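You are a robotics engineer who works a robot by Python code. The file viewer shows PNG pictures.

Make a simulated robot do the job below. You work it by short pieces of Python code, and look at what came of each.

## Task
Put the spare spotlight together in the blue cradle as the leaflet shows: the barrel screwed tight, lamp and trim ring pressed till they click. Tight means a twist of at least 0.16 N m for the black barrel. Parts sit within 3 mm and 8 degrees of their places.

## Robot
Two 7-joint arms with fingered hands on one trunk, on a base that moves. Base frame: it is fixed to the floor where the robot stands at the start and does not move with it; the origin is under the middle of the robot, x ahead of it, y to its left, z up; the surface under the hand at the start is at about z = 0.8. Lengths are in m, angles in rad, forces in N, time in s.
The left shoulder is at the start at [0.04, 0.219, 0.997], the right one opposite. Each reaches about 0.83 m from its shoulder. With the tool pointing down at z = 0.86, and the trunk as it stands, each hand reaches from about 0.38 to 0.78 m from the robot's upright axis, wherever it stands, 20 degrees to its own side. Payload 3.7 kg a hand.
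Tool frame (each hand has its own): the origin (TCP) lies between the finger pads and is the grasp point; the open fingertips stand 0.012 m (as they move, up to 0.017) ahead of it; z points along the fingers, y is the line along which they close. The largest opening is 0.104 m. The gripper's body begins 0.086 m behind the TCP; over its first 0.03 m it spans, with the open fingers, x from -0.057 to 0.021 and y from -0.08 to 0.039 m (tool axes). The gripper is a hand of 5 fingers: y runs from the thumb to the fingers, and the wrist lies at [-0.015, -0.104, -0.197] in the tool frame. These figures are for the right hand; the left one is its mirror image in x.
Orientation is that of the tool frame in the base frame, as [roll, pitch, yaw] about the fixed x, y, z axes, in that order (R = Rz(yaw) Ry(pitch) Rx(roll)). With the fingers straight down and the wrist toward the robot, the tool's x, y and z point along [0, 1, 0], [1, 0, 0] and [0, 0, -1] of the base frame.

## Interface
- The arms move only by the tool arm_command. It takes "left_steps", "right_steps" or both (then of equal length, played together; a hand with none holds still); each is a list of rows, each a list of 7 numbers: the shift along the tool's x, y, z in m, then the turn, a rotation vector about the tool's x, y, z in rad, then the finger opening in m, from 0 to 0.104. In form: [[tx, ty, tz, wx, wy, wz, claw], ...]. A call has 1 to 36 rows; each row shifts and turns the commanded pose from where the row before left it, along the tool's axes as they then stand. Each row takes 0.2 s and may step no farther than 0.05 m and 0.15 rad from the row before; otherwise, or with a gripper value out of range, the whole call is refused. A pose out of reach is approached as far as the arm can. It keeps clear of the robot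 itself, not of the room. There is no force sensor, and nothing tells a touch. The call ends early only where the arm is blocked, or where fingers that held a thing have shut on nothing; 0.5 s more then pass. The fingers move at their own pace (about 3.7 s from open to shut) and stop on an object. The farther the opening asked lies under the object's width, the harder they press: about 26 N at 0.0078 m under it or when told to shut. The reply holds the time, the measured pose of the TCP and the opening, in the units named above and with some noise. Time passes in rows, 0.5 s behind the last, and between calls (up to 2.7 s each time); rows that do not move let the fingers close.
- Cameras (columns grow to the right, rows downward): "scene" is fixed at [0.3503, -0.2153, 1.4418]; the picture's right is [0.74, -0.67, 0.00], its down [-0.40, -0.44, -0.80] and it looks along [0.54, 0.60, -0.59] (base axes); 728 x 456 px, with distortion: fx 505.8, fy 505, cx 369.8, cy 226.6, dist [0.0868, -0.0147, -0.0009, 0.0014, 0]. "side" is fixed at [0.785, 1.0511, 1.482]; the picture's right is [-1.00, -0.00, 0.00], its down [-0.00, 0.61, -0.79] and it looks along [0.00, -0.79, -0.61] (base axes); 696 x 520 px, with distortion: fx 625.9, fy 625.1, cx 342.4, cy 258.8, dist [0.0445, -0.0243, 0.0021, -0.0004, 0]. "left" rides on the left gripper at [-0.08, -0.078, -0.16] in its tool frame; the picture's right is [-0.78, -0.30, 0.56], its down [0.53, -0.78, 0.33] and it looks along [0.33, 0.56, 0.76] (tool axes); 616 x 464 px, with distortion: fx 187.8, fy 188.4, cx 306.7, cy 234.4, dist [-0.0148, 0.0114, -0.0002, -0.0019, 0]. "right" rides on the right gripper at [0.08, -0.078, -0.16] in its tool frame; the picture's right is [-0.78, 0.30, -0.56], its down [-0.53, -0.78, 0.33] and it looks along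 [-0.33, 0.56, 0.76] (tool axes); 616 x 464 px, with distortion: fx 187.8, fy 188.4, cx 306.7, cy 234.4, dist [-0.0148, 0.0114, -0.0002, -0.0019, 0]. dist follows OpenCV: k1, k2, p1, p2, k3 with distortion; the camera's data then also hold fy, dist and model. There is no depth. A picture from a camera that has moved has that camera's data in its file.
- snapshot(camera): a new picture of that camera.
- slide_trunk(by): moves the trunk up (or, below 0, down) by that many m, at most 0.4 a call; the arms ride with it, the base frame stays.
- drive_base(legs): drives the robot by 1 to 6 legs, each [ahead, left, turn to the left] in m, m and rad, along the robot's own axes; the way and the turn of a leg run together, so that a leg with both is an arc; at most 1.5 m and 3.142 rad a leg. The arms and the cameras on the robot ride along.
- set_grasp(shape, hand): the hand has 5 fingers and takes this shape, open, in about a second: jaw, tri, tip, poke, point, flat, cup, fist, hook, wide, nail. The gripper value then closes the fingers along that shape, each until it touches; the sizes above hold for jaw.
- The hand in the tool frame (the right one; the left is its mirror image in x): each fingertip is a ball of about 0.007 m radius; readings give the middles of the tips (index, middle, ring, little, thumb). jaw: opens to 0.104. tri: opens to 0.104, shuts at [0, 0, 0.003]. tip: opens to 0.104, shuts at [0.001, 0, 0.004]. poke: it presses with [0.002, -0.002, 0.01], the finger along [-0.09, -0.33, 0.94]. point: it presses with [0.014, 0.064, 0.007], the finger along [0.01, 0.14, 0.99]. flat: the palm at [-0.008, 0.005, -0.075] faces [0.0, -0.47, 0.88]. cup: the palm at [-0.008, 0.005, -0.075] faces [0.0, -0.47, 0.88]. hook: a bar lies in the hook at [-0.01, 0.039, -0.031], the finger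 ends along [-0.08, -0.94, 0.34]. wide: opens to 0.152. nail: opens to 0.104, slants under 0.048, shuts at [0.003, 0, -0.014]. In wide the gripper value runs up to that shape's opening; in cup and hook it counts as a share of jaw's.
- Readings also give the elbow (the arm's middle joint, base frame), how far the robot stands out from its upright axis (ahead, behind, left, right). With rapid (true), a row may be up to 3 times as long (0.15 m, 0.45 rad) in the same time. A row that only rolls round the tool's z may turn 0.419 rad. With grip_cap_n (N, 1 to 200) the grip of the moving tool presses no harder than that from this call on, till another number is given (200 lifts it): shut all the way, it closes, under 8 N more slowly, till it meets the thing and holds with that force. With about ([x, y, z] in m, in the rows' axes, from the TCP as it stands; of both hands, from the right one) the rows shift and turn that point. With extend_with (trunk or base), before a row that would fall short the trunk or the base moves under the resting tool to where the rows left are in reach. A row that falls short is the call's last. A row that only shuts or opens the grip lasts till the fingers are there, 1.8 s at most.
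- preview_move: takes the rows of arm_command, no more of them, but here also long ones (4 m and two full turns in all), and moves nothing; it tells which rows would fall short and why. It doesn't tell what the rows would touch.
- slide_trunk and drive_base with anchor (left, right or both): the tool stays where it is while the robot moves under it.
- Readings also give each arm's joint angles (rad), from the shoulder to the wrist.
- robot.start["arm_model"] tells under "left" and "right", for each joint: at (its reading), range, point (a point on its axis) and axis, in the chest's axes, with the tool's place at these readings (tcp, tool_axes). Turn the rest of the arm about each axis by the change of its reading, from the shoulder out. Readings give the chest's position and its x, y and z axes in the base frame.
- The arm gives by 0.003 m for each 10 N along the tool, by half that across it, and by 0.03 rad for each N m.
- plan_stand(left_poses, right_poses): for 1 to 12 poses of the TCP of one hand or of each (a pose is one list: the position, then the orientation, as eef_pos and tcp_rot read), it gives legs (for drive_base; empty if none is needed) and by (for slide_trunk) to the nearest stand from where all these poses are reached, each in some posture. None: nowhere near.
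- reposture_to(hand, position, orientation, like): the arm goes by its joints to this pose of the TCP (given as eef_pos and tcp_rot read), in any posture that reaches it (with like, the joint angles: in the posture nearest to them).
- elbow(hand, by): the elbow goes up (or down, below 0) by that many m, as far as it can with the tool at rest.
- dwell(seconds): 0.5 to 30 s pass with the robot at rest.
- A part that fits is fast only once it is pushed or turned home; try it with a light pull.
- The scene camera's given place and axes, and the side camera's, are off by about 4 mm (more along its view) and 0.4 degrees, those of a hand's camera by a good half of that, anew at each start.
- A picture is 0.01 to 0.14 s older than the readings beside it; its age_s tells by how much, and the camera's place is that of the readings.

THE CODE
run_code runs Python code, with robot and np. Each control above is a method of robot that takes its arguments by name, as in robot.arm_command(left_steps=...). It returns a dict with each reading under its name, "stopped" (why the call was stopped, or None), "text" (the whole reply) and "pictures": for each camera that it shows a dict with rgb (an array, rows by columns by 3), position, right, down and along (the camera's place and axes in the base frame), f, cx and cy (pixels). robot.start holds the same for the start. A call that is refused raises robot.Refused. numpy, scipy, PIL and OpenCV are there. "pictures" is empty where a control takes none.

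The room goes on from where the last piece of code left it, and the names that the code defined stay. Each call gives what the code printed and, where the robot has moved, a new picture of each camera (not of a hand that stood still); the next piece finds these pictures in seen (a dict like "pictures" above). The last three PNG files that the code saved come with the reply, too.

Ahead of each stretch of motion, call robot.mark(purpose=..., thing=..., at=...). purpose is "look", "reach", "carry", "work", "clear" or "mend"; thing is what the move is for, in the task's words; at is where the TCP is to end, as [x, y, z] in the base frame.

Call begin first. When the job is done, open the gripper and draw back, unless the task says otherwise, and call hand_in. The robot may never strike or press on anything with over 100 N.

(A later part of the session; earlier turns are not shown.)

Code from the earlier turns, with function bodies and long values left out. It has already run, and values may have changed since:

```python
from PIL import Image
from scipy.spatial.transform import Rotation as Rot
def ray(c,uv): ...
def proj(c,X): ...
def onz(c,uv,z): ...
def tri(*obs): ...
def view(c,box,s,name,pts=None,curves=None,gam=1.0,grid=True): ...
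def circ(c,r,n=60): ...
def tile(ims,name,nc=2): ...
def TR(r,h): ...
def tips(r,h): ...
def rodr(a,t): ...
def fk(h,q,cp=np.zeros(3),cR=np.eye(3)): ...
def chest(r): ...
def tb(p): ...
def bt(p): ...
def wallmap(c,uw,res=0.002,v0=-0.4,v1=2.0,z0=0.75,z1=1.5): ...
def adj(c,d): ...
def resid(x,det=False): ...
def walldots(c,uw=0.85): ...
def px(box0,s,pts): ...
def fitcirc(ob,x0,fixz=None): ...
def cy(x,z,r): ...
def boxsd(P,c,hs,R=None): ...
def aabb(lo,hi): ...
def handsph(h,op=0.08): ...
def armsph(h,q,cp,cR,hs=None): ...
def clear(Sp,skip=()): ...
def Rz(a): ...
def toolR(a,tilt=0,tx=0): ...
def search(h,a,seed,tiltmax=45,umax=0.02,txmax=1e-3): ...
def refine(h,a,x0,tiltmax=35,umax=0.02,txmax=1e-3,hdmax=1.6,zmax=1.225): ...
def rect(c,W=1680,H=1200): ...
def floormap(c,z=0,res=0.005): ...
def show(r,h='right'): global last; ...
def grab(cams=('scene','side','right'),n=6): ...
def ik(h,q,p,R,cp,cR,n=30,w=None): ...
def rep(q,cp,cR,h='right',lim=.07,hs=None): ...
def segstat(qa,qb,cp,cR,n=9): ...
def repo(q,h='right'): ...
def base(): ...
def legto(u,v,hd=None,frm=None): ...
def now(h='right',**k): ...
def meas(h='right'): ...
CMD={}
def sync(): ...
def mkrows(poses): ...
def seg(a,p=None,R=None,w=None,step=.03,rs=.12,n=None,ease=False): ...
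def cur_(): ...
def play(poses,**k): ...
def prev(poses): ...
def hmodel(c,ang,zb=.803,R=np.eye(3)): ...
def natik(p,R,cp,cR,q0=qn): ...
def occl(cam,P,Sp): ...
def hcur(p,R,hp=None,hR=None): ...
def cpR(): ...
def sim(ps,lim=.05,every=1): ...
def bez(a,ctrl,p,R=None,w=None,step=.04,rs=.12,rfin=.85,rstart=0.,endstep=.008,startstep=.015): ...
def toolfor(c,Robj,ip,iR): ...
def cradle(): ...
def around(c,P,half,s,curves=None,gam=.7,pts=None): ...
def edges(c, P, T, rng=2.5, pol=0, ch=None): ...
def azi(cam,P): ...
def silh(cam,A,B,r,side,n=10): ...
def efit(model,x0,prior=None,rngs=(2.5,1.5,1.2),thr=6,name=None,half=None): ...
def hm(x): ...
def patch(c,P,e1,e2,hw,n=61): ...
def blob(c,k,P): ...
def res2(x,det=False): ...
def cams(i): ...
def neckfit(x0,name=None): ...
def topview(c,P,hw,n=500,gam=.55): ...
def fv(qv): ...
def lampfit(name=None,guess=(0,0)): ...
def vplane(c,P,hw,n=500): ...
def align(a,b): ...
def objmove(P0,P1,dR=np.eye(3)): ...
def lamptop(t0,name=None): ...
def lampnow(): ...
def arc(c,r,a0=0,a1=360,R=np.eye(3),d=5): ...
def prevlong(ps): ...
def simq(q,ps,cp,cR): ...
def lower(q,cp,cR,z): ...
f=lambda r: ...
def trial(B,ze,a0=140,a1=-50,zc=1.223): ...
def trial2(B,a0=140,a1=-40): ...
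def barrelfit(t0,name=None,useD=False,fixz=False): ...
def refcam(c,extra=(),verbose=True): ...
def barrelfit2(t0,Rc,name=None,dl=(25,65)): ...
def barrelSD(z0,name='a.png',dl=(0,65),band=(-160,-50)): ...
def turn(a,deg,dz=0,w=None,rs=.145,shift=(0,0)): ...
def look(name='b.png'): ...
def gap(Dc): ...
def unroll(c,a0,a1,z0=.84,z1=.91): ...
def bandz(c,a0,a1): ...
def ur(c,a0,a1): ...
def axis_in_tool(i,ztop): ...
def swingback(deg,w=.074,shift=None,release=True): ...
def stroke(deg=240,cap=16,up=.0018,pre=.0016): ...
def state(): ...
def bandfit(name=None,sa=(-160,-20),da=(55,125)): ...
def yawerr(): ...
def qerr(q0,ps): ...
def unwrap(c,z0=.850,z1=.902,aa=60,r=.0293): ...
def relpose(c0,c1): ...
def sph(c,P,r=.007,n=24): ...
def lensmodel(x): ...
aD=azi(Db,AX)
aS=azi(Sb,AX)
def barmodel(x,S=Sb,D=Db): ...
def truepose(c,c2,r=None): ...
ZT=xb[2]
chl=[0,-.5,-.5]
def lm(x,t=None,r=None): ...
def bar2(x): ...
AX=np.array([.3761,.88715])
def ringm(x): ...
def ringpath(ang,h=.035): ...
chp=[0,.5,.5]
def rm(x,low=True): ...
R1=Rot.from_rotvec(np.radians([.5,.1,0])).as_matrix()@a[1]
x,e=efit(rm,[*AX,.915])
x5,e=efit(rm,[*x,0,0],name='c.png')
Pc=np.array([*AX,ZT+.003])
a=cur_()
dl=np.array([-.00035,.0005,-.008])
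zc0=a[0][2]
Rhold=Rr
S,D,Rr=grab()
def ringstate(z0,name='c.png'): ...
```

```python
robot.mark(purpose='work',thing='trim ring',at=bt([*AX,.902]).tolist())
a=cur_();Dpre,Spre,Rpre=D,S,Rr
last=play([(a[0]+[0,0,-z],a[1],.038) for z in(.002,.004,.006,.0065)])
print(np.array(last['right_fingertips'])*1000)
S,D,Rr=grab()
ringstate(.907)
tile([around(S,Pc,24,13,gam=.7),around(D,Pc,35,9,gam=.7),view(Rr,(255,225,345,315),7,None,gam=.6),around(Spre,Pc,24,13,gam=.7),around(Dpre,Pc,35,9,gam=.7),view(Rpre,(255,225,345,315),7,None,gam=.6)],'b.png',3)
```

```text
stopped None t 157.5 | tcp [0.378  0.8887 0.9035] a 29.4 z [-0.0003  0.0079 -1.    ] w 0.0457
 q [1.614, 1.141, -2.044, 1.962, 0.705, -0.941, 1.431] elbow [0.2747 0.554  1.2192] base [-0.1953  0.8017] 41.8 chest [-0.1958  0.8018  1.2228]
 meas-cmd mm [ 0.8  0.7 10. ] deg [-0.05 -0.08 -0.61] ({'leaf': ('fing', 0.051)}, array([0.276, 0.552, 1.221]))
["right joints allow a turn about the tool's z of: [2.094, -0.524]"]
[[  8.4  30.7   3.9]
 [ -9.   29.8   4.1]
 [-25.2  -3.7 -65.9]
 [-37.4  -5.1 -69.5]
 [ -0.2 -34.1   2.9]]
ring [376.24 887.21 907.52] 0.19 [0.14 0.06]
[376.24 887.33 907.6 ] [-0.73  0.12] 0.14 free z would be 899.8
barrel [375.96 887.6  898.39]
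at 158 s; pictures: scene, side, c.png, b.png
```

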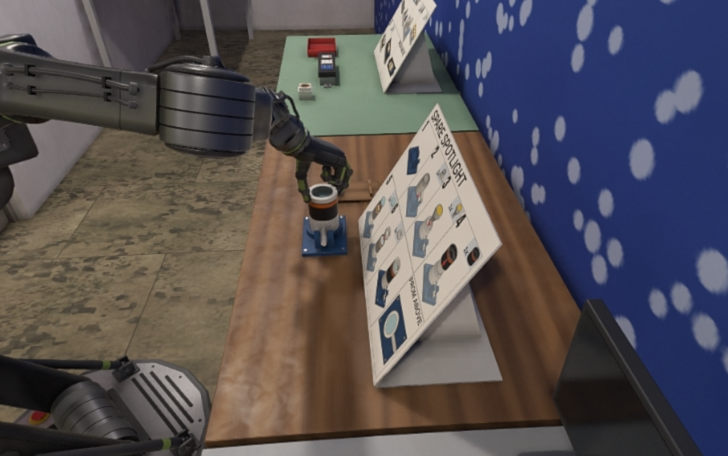

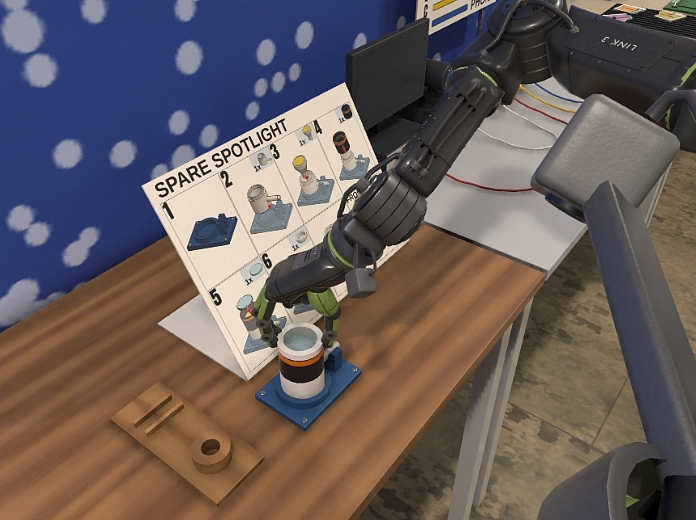

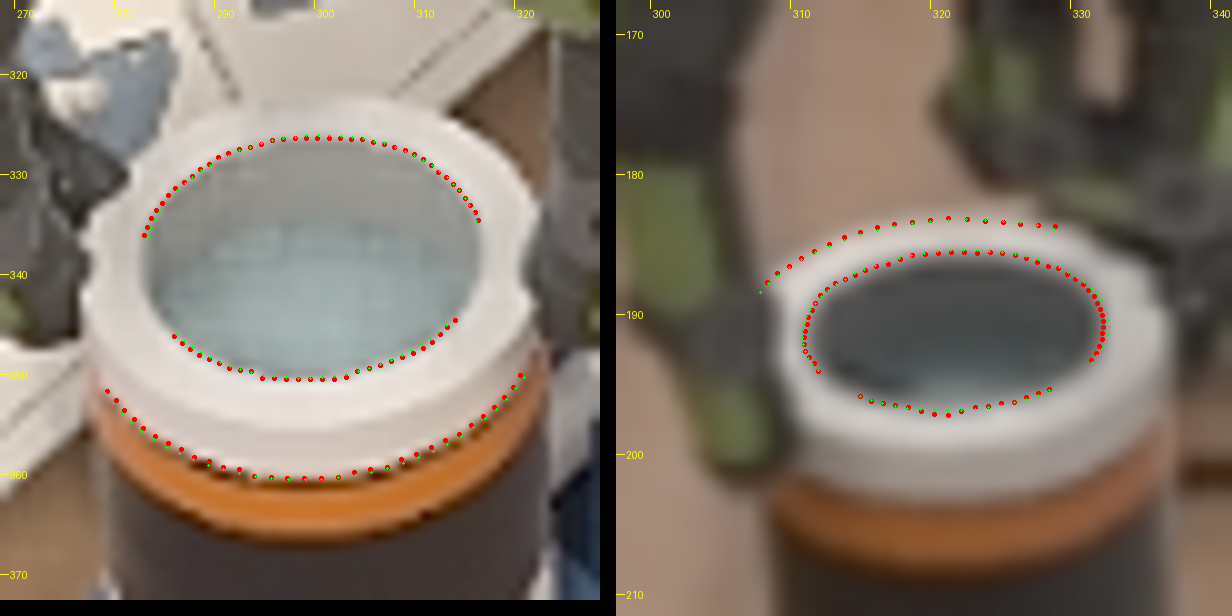

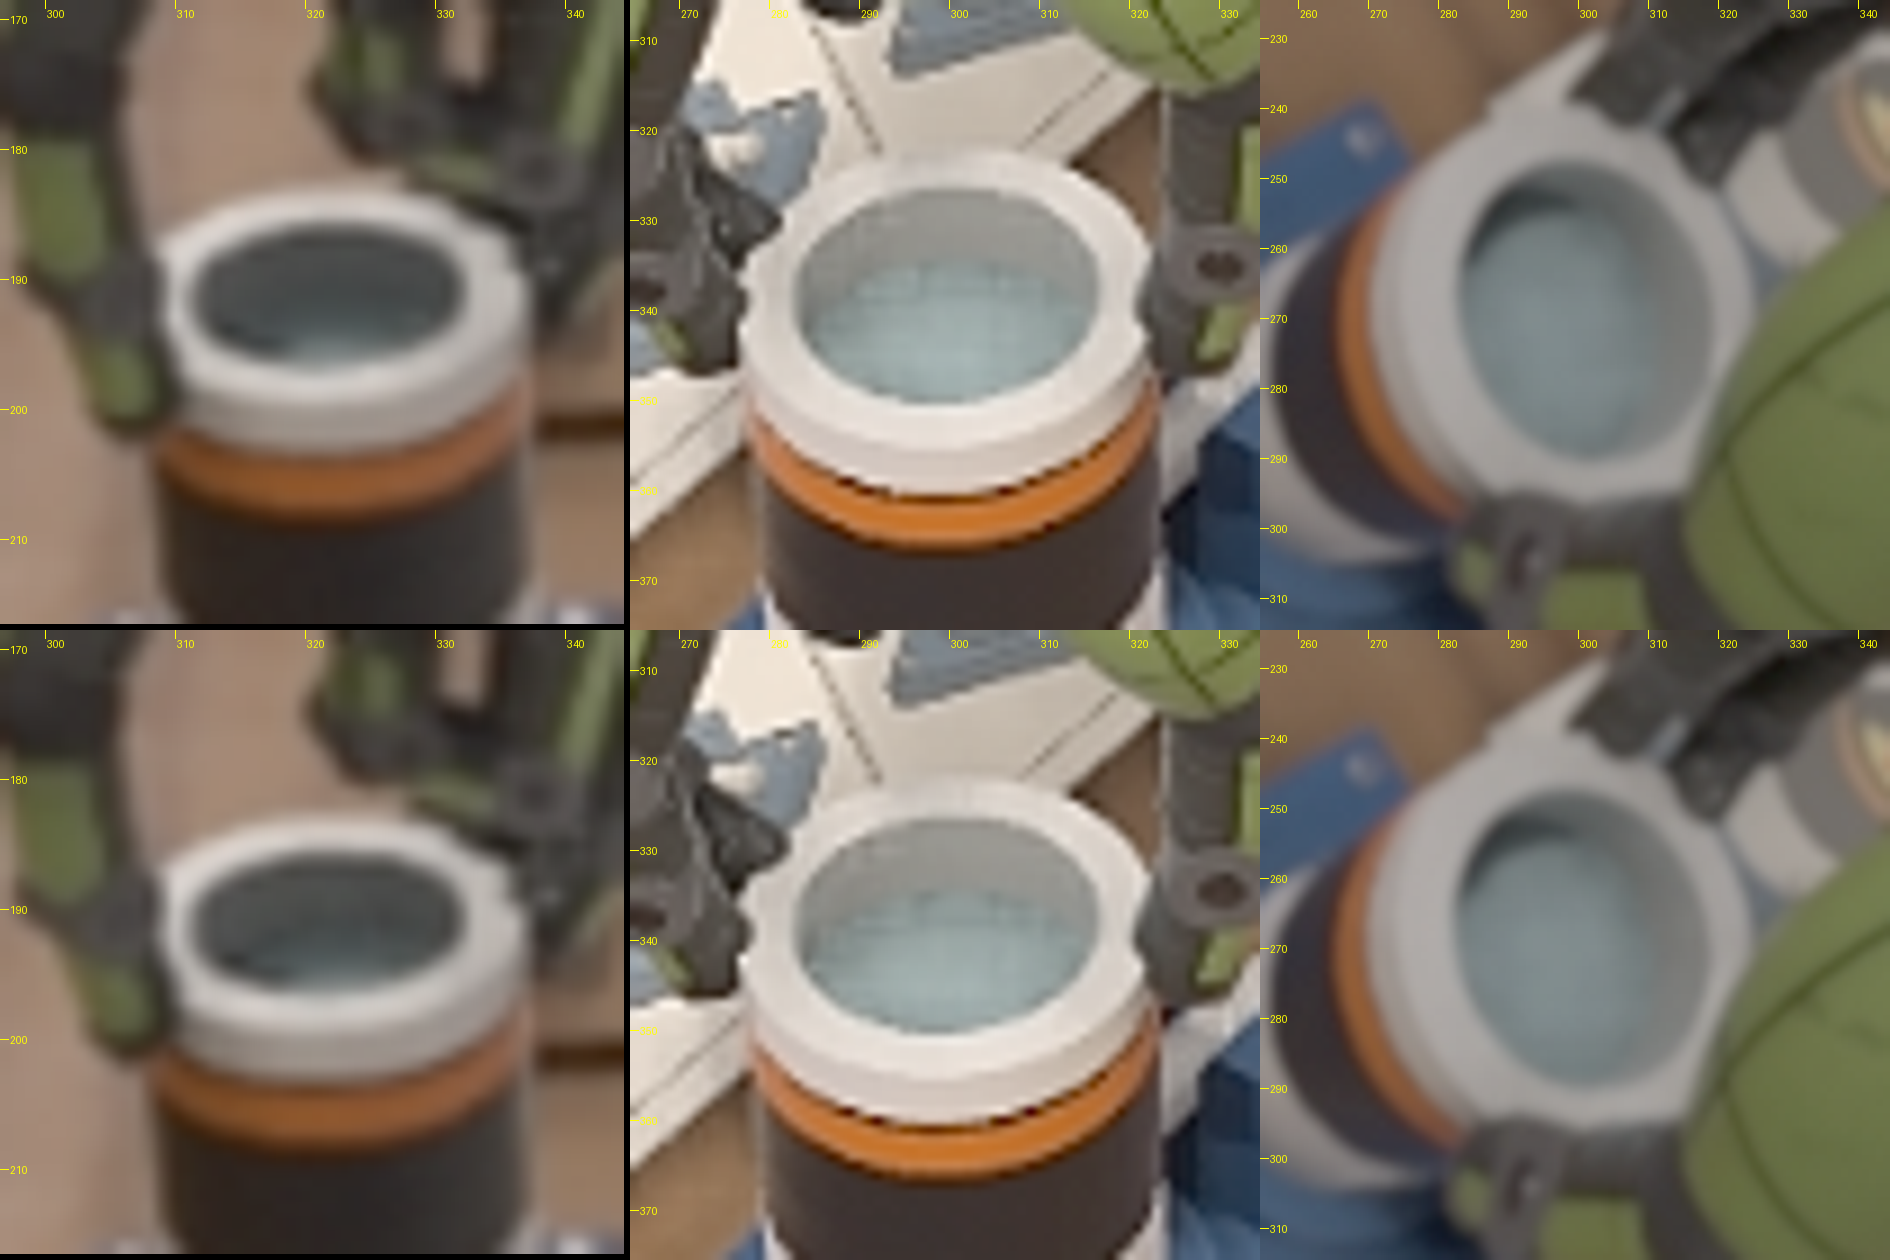

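```python
a=cur_();Dpre,Spre,Rpre=D,S,Rr
last=play([(a[0]+[0,0,z],a[1],.038) for z in(-.002,-.0025,-.0025,.002,.006,.009,.0115)])
print(np.array(last['right_fingertips'])*1000)
S,D,Rr=grab()
x,e=efit(rm,[*AX,.9105]);print('ring',(x*1000).round(2),round(e,2))
print('barrel',(efit(lambda x:[m for i,m in enumerate(bar2(x)) if i!=4],[*AX,ZT+.0015])[0]*1000).round(2),gap(D),gap(Dpre))
P2=np.array([*AX,.872])
tile([around(S,P2,35,9,gam=.7),around(D,P2,53,6,gam=.7),view(Rr,(245,225,335,315),7,None,gam=.6),around(Spre,P2,35,9,gam=.7),around(Dpre,P2,53,6,gam=.7),view(Rpre,(245,225,335,315),7,None,gam=.6)],'b.png',3)
```

```text
stopped None t 159.3 | tcp [0.3789 0.888  0.9077] a 29.5 z [-0.004   0.0058 -1.    ] w 0.045
 q [1.621, 1.154, -2.035, 1.977, 0.716, -0.953, 1.417] elbow [0.2756 0.5503 1.222 ] base [-0.1953  0.8018] 41.8 chest [-0.195   0.8043  1.2219]
 meas-cmd mm [ 1.7 -0.   2.7] deg [-0.17  0.13 -0.49] ({'leaf': ('fing', 0.054)}, array([0.276, 0.551, 1.22 ]))
["right joints allow a turn about the tool's z of: [2.094, -0.524]"]
[[  8.9  30.8   4. ]
 [ -9.   29.8   4.1]
 [-25.2  -3.7 -65.9]
 [-37.4  -5.1 -69.5]
 [ -0.6 -35.6   3.4]]
ring [376.36 887.39 909.79] 0.2
barrel [375.89 887.57 900.78] [0.8576, 0.8584, 0.8592] [0.8552, 0.856, 0.857]
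at 159 s; pictures: scene, right, side, b.png
```

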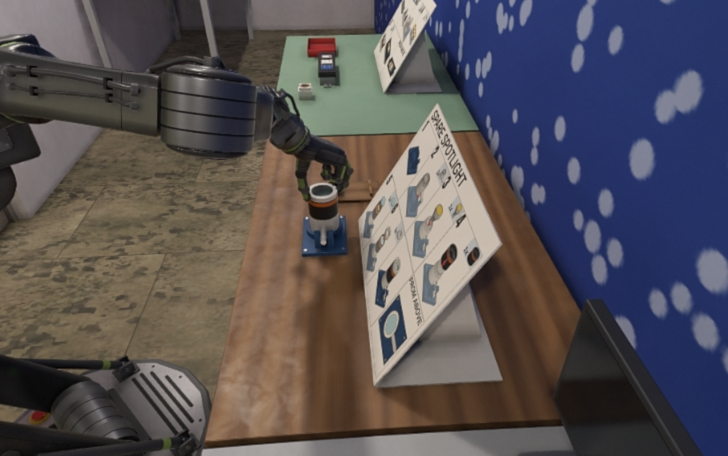

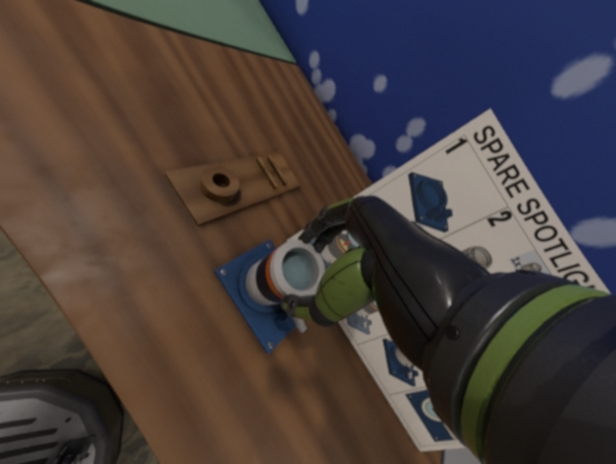

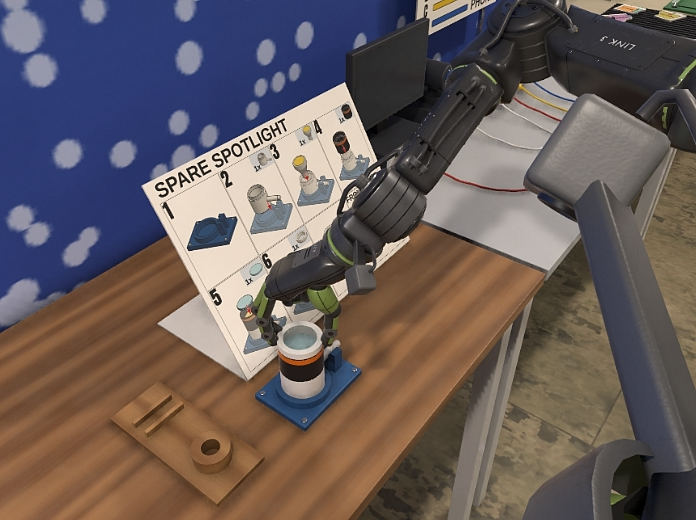

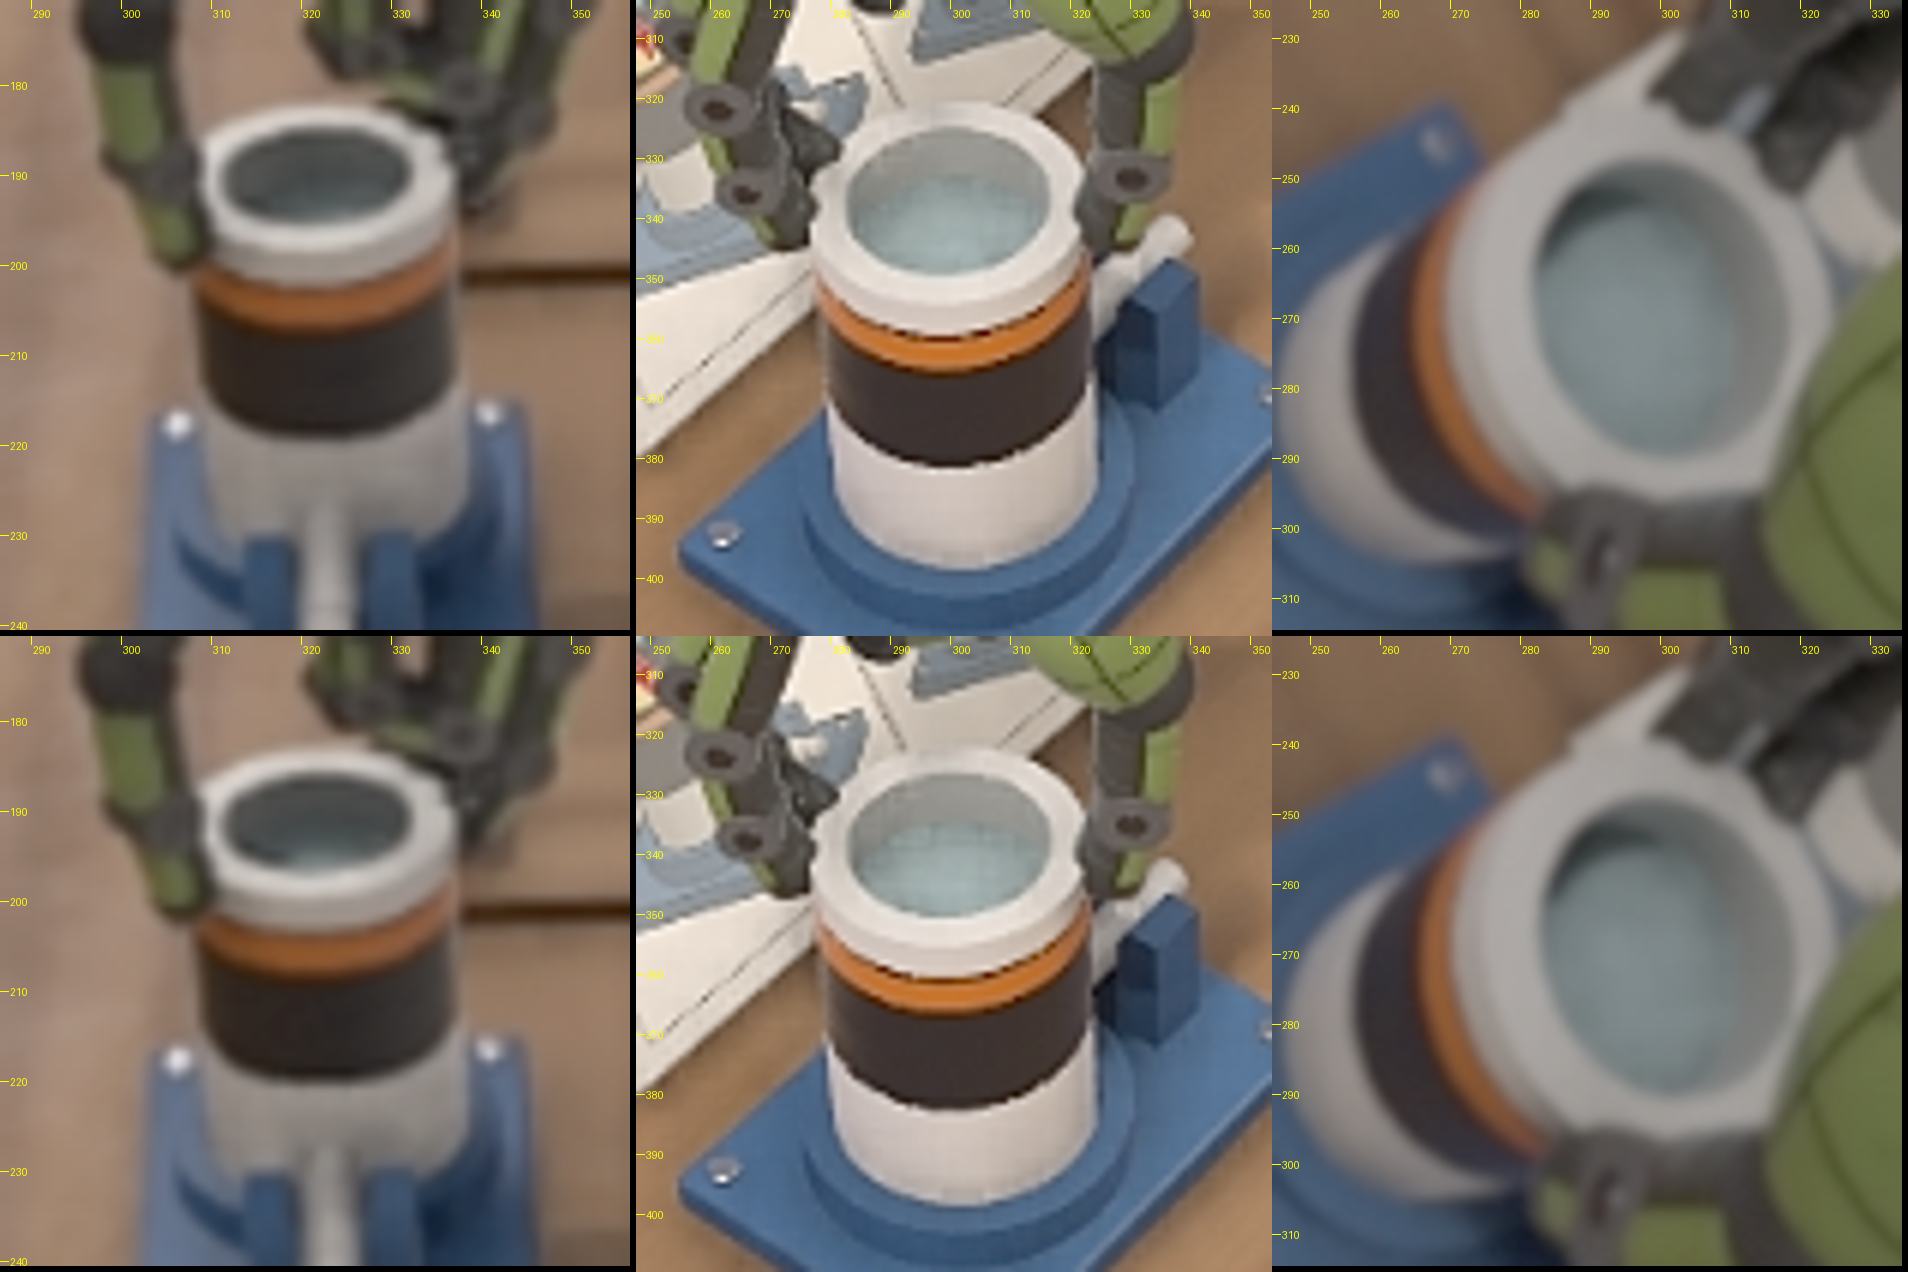

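```python
a=cur_()
last=play([a,a],grip_cap_n=7)
print(np.array(last['right_fingertips'])*1000)
Dpre,Spre,Rpre=D,S,Rr
S,D,Rr=grab()
x,e=efit(rm,[*AX,.9095]);print('ring',(x*1000).round(2),round(e,2))
print('barrel',(efit(lambda x:[m for i,m in enumerate(bar2(x)) if i!=4],[*AX,ZT+.0015])[0]*1000).round(2),gap(D),gap(Dpre))
tile([around(S,Pc,24,13,gam=.7),around(D,Pc,35,9,gam=.7),view(Rr,(255,225,345,315),7,None,gam=.6)],'b.png',3)
```

```text
stopped None t 160.1 | tcp [0.379  0.8882 0.9081] a 29.5 z [-0.004   0.0058 -1.    ] w 0.0493
 q [1.621, 1.152, -2.035, 1.977, 0.716, -0.951, 1.417] elbow [0.2756 0.5503 1.222 ] base [-0.1953  0.8018] 41.8 chest [-0.195   0.8043  1.222 ]
 meas-cmd mm [1.8 0.2 3.1] deg [-0.17  0.13 -0.49] ({'leaf': ('fing', 0.054)}, array([0.276, 0.552, 1.22 ]))
["right joints allow a turn about the tool's z of: [2.094, -0.524]"]
[[  9.2  32.4   4.6]
 [ -9.5  31.6   4.2]
 [-25.2  -3.7 -65.9]
 [-37.4  -5.1 -69.5]
 [ -0.5 -36.3   3. ]]
ring [376.17 887.56 910.14] 0.2
barrel [375.75 887.71 901.03] [0.8578, 0.8584, 0.8592] [0.8576, 0.8584, 0.8592]
at 160 s; pictures: scene, right, side, b.png
```

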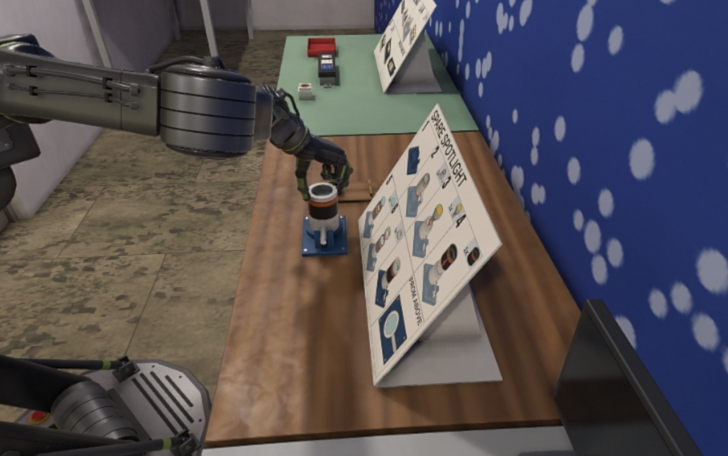

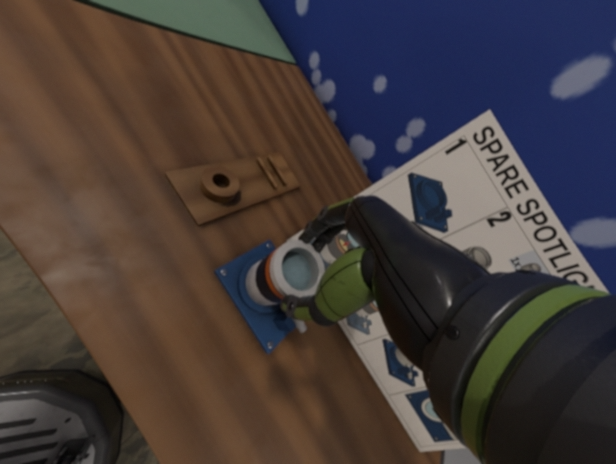

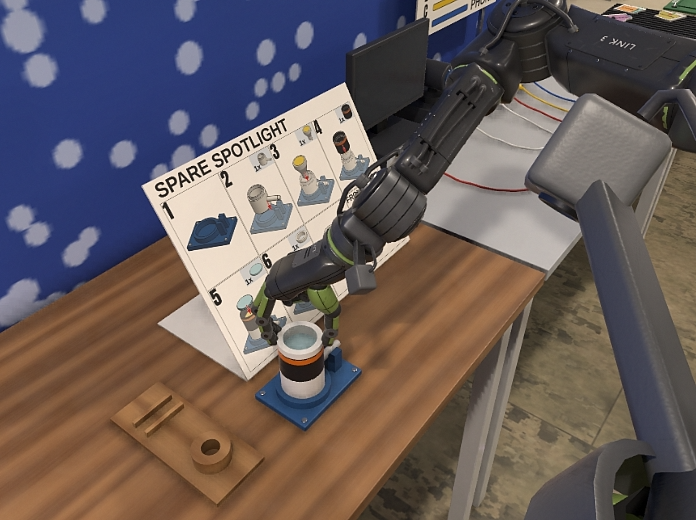

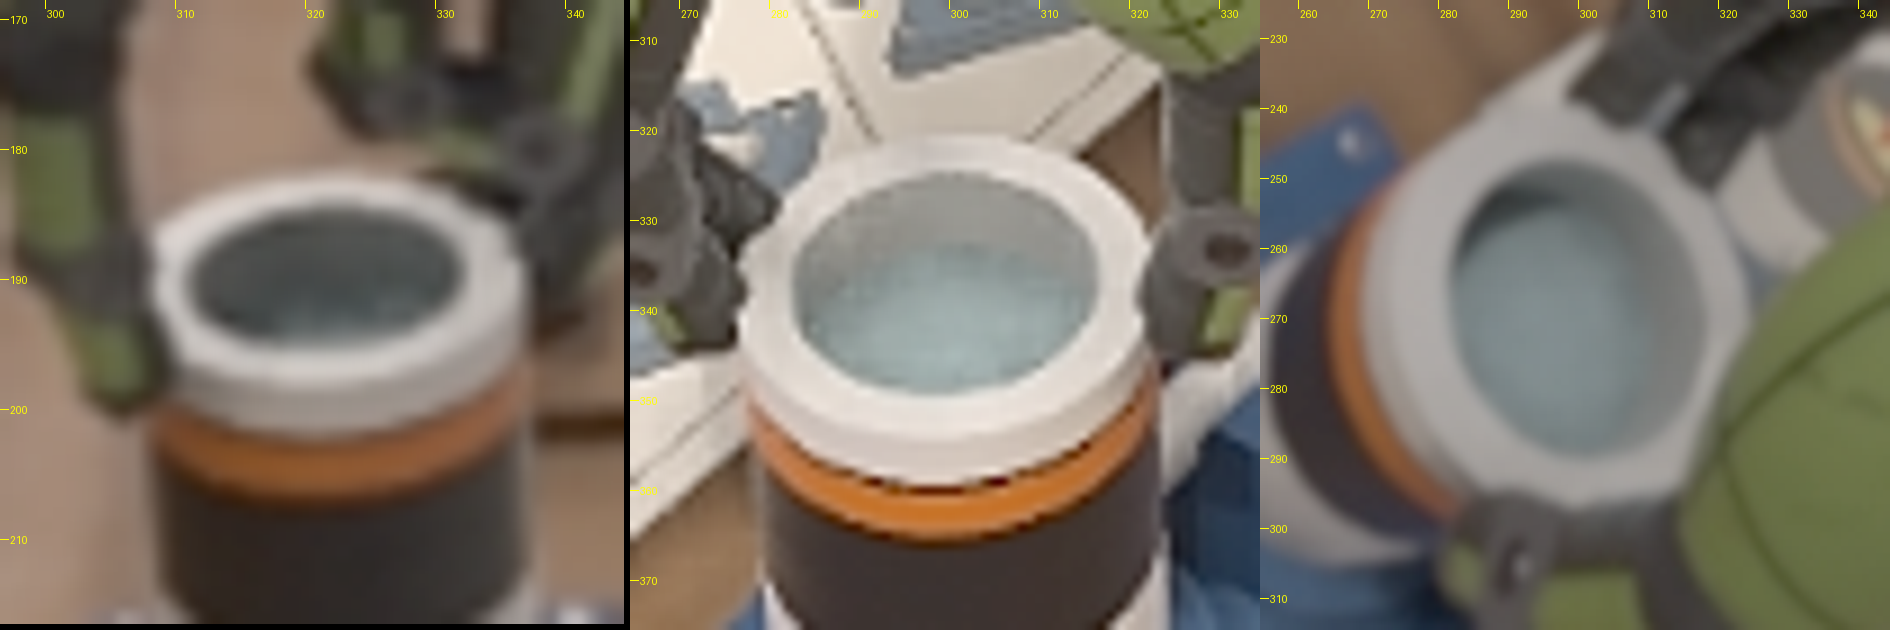

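```python
a=cur_()
last=play([(a[0]+[0,0,-z],a[1],a[2]) for z in(.002,.0036)])
pe=np.array([.26,.87,1.0])
robot.mark(purpose='clear',thing='trim ring',at=bt(pe).tolist())
c0=CMD['p']
ps=seg(cur_(),w=.072,n=1)
ps+=bez(ps[-1],[c0+[0,0,.06],c0+[-.03,0,.09]],pe,w=.104,step=.03,startstep=.01)
prev(ps)
last=play(ps,grip_cap_n=200)
S,D,Rr=grab()
x,e=efit(rm,[*AX,.9076,0,0]);print('ring',(x[:3]*1000).round(2),np.degrees(x[3:]),round(e,2))
print('barrel',(efit(lambda x:[m for i,m in enumerate(bar2(x)) if i!=4],[*AX,ZT])[0]*1000).round(2),gap(D))
P2=np.array([AX[0],AX[1]-.01,.855])
tile([around(S,P2,45,7,gam=.7),around(D,P2,64,5,gam=.7),view(D,(310,190,415,295),6,None,gam=.8)],'b.png',3)
```

```text
stopped None t 161.0 | tcp [0.378  0.8872 0.9048] a 29.6 z [-0.0029  0.0064 -1.    ] w 0.0501
 q [1.613, 1.15, -2.035, 1.976, 0.707, -0.949, 1.424] elbow [0.2743 0.5509 1.2179] base [-0.1953  0.8017] 41.8 chest [-0.1955  0.8041  1.222 ]
 meas-cmd mm [ 0.7 -0.9  3.4] deg [-0.14  0.07 -0.44] ({'leaf': ('fing', 0.054)}, array([0.275, 0.552, 1.219]))
["right joints allow a turn about the tool's z of: [2.094, -0.524]"]
every row is in reach
stopped None t 163.9 | tcp [0.2604 0.8703 1.0032] a 29.4 z [-0.0029  0.0064 -1.    ] w 0.0979
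 q [1.855, 1.229, -1.977, 2.463, 0.864, -1.354, 1.562] elbow [0.2639 0.5259 1.2483] base [-0.1953  0.8018] 41.8 chest [-0.1944  0.8042  1.2218]
 meas-cmd mm [0.4 0.3 3.2] deg [-0.14  0.07 -0.55] ({}, array([0.265, 0.527, 1.249]))
["right joints allow a turn about the tool's z of: [1.396, -4.363]"]
ring [376.07 885.7  907.65] [-0.1702 -0.2323] 0.1
barrel [375.75 886.19 898.38] [0.8564, 0.8572, 0.8582]
at 166 s; pictures: scene, right, side, b.png
```

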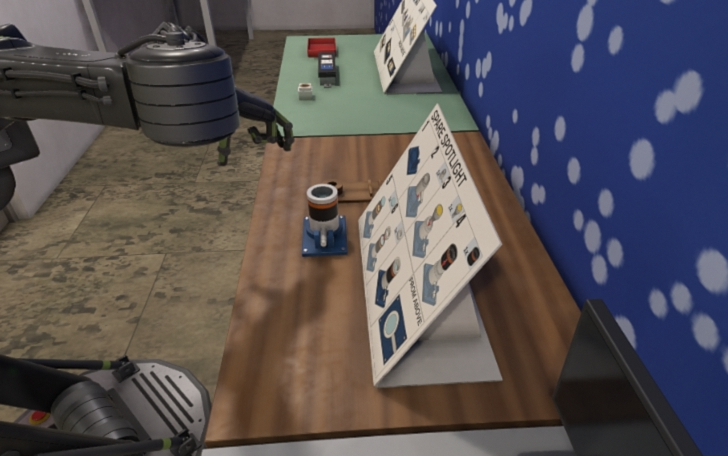

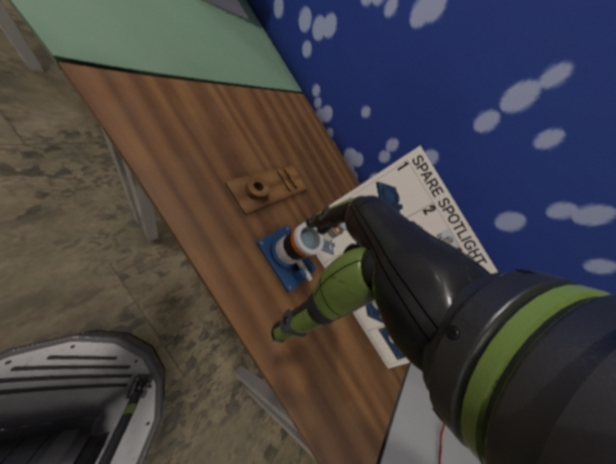

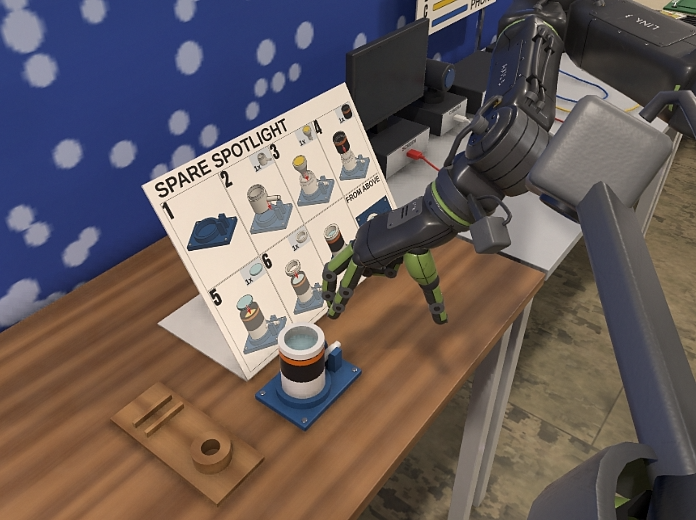

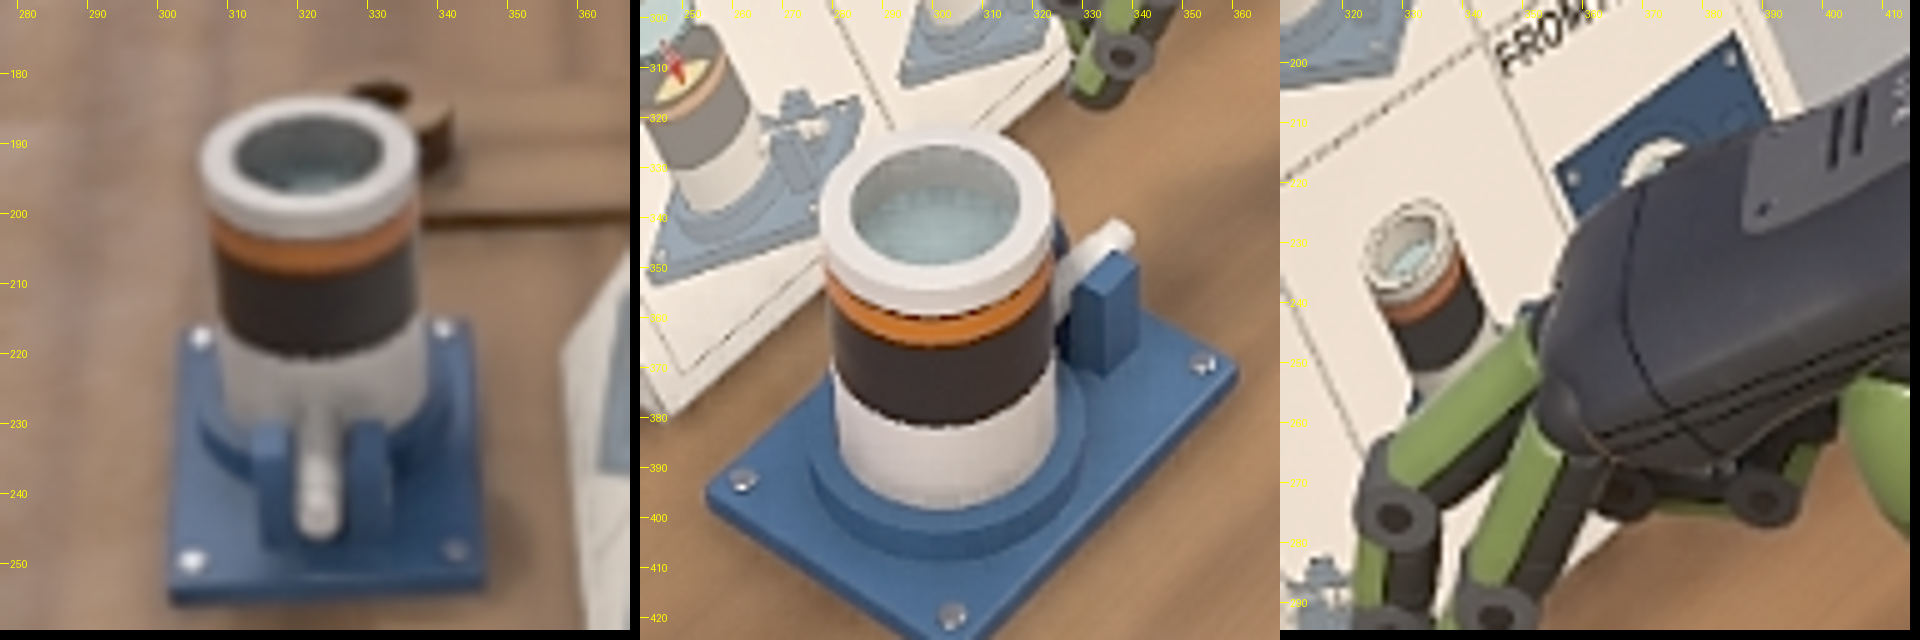

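```python
st=robot.start['pictures']
ims=[Image.fromarray(np.clip(c['rgb'],0,255).astype(np.uint8)) for c in(st['scene'],S,st['side'],D)]
tile(ims,'b.png',2)
```

```text
at 166 s; pictures: b.png
```

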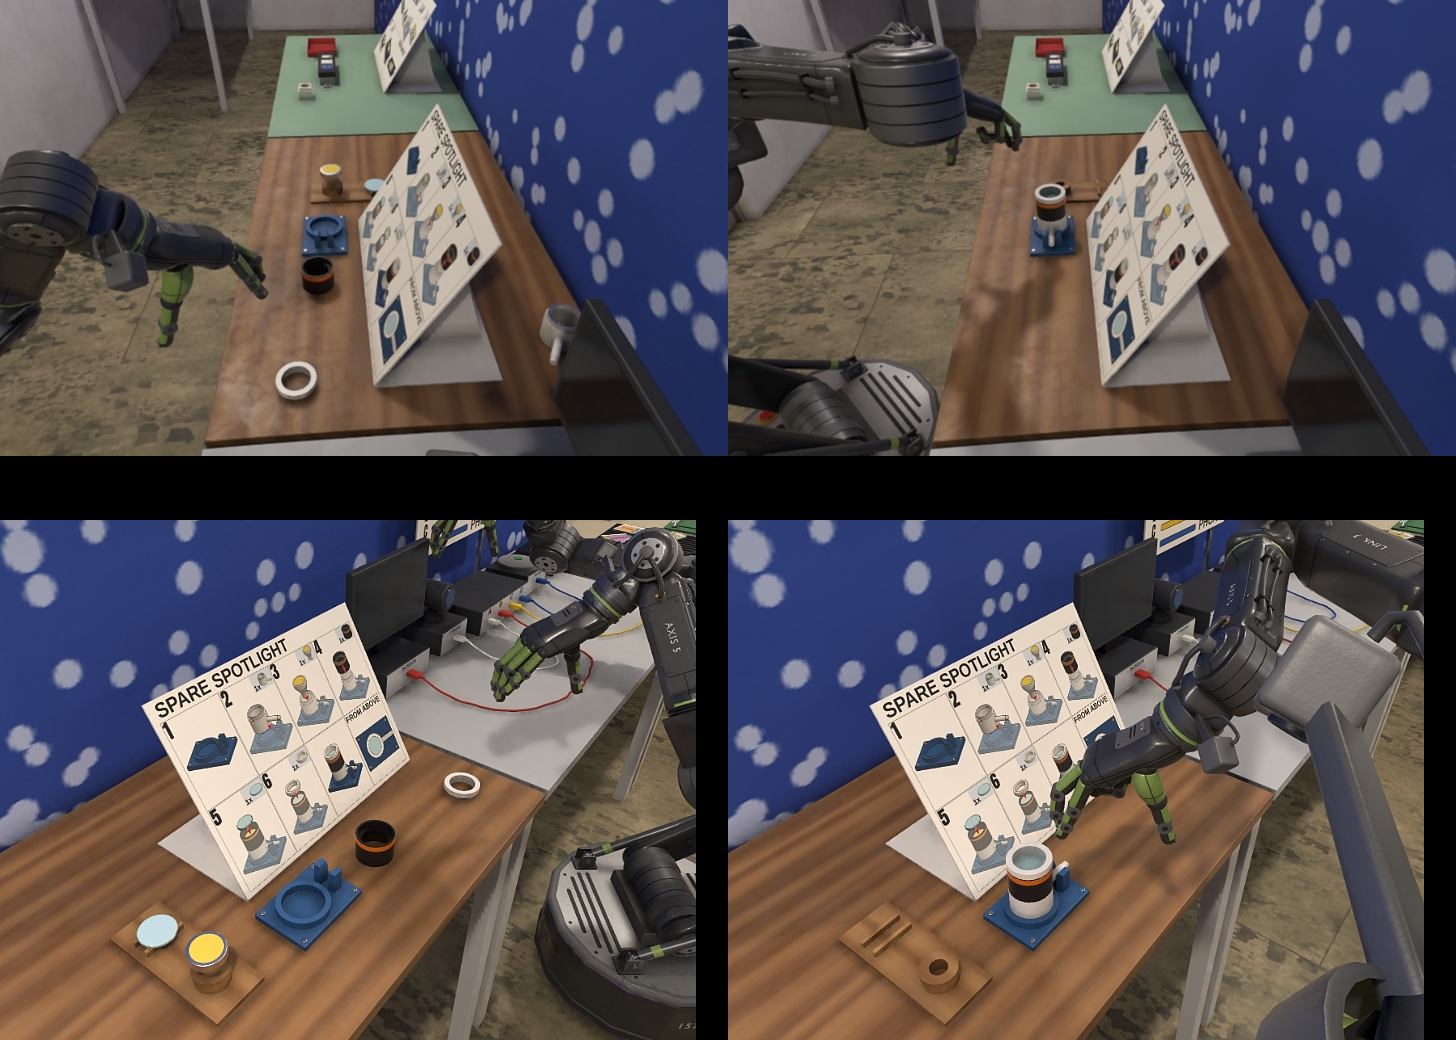

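Request:
hand_in()

```text
Handed in.
```

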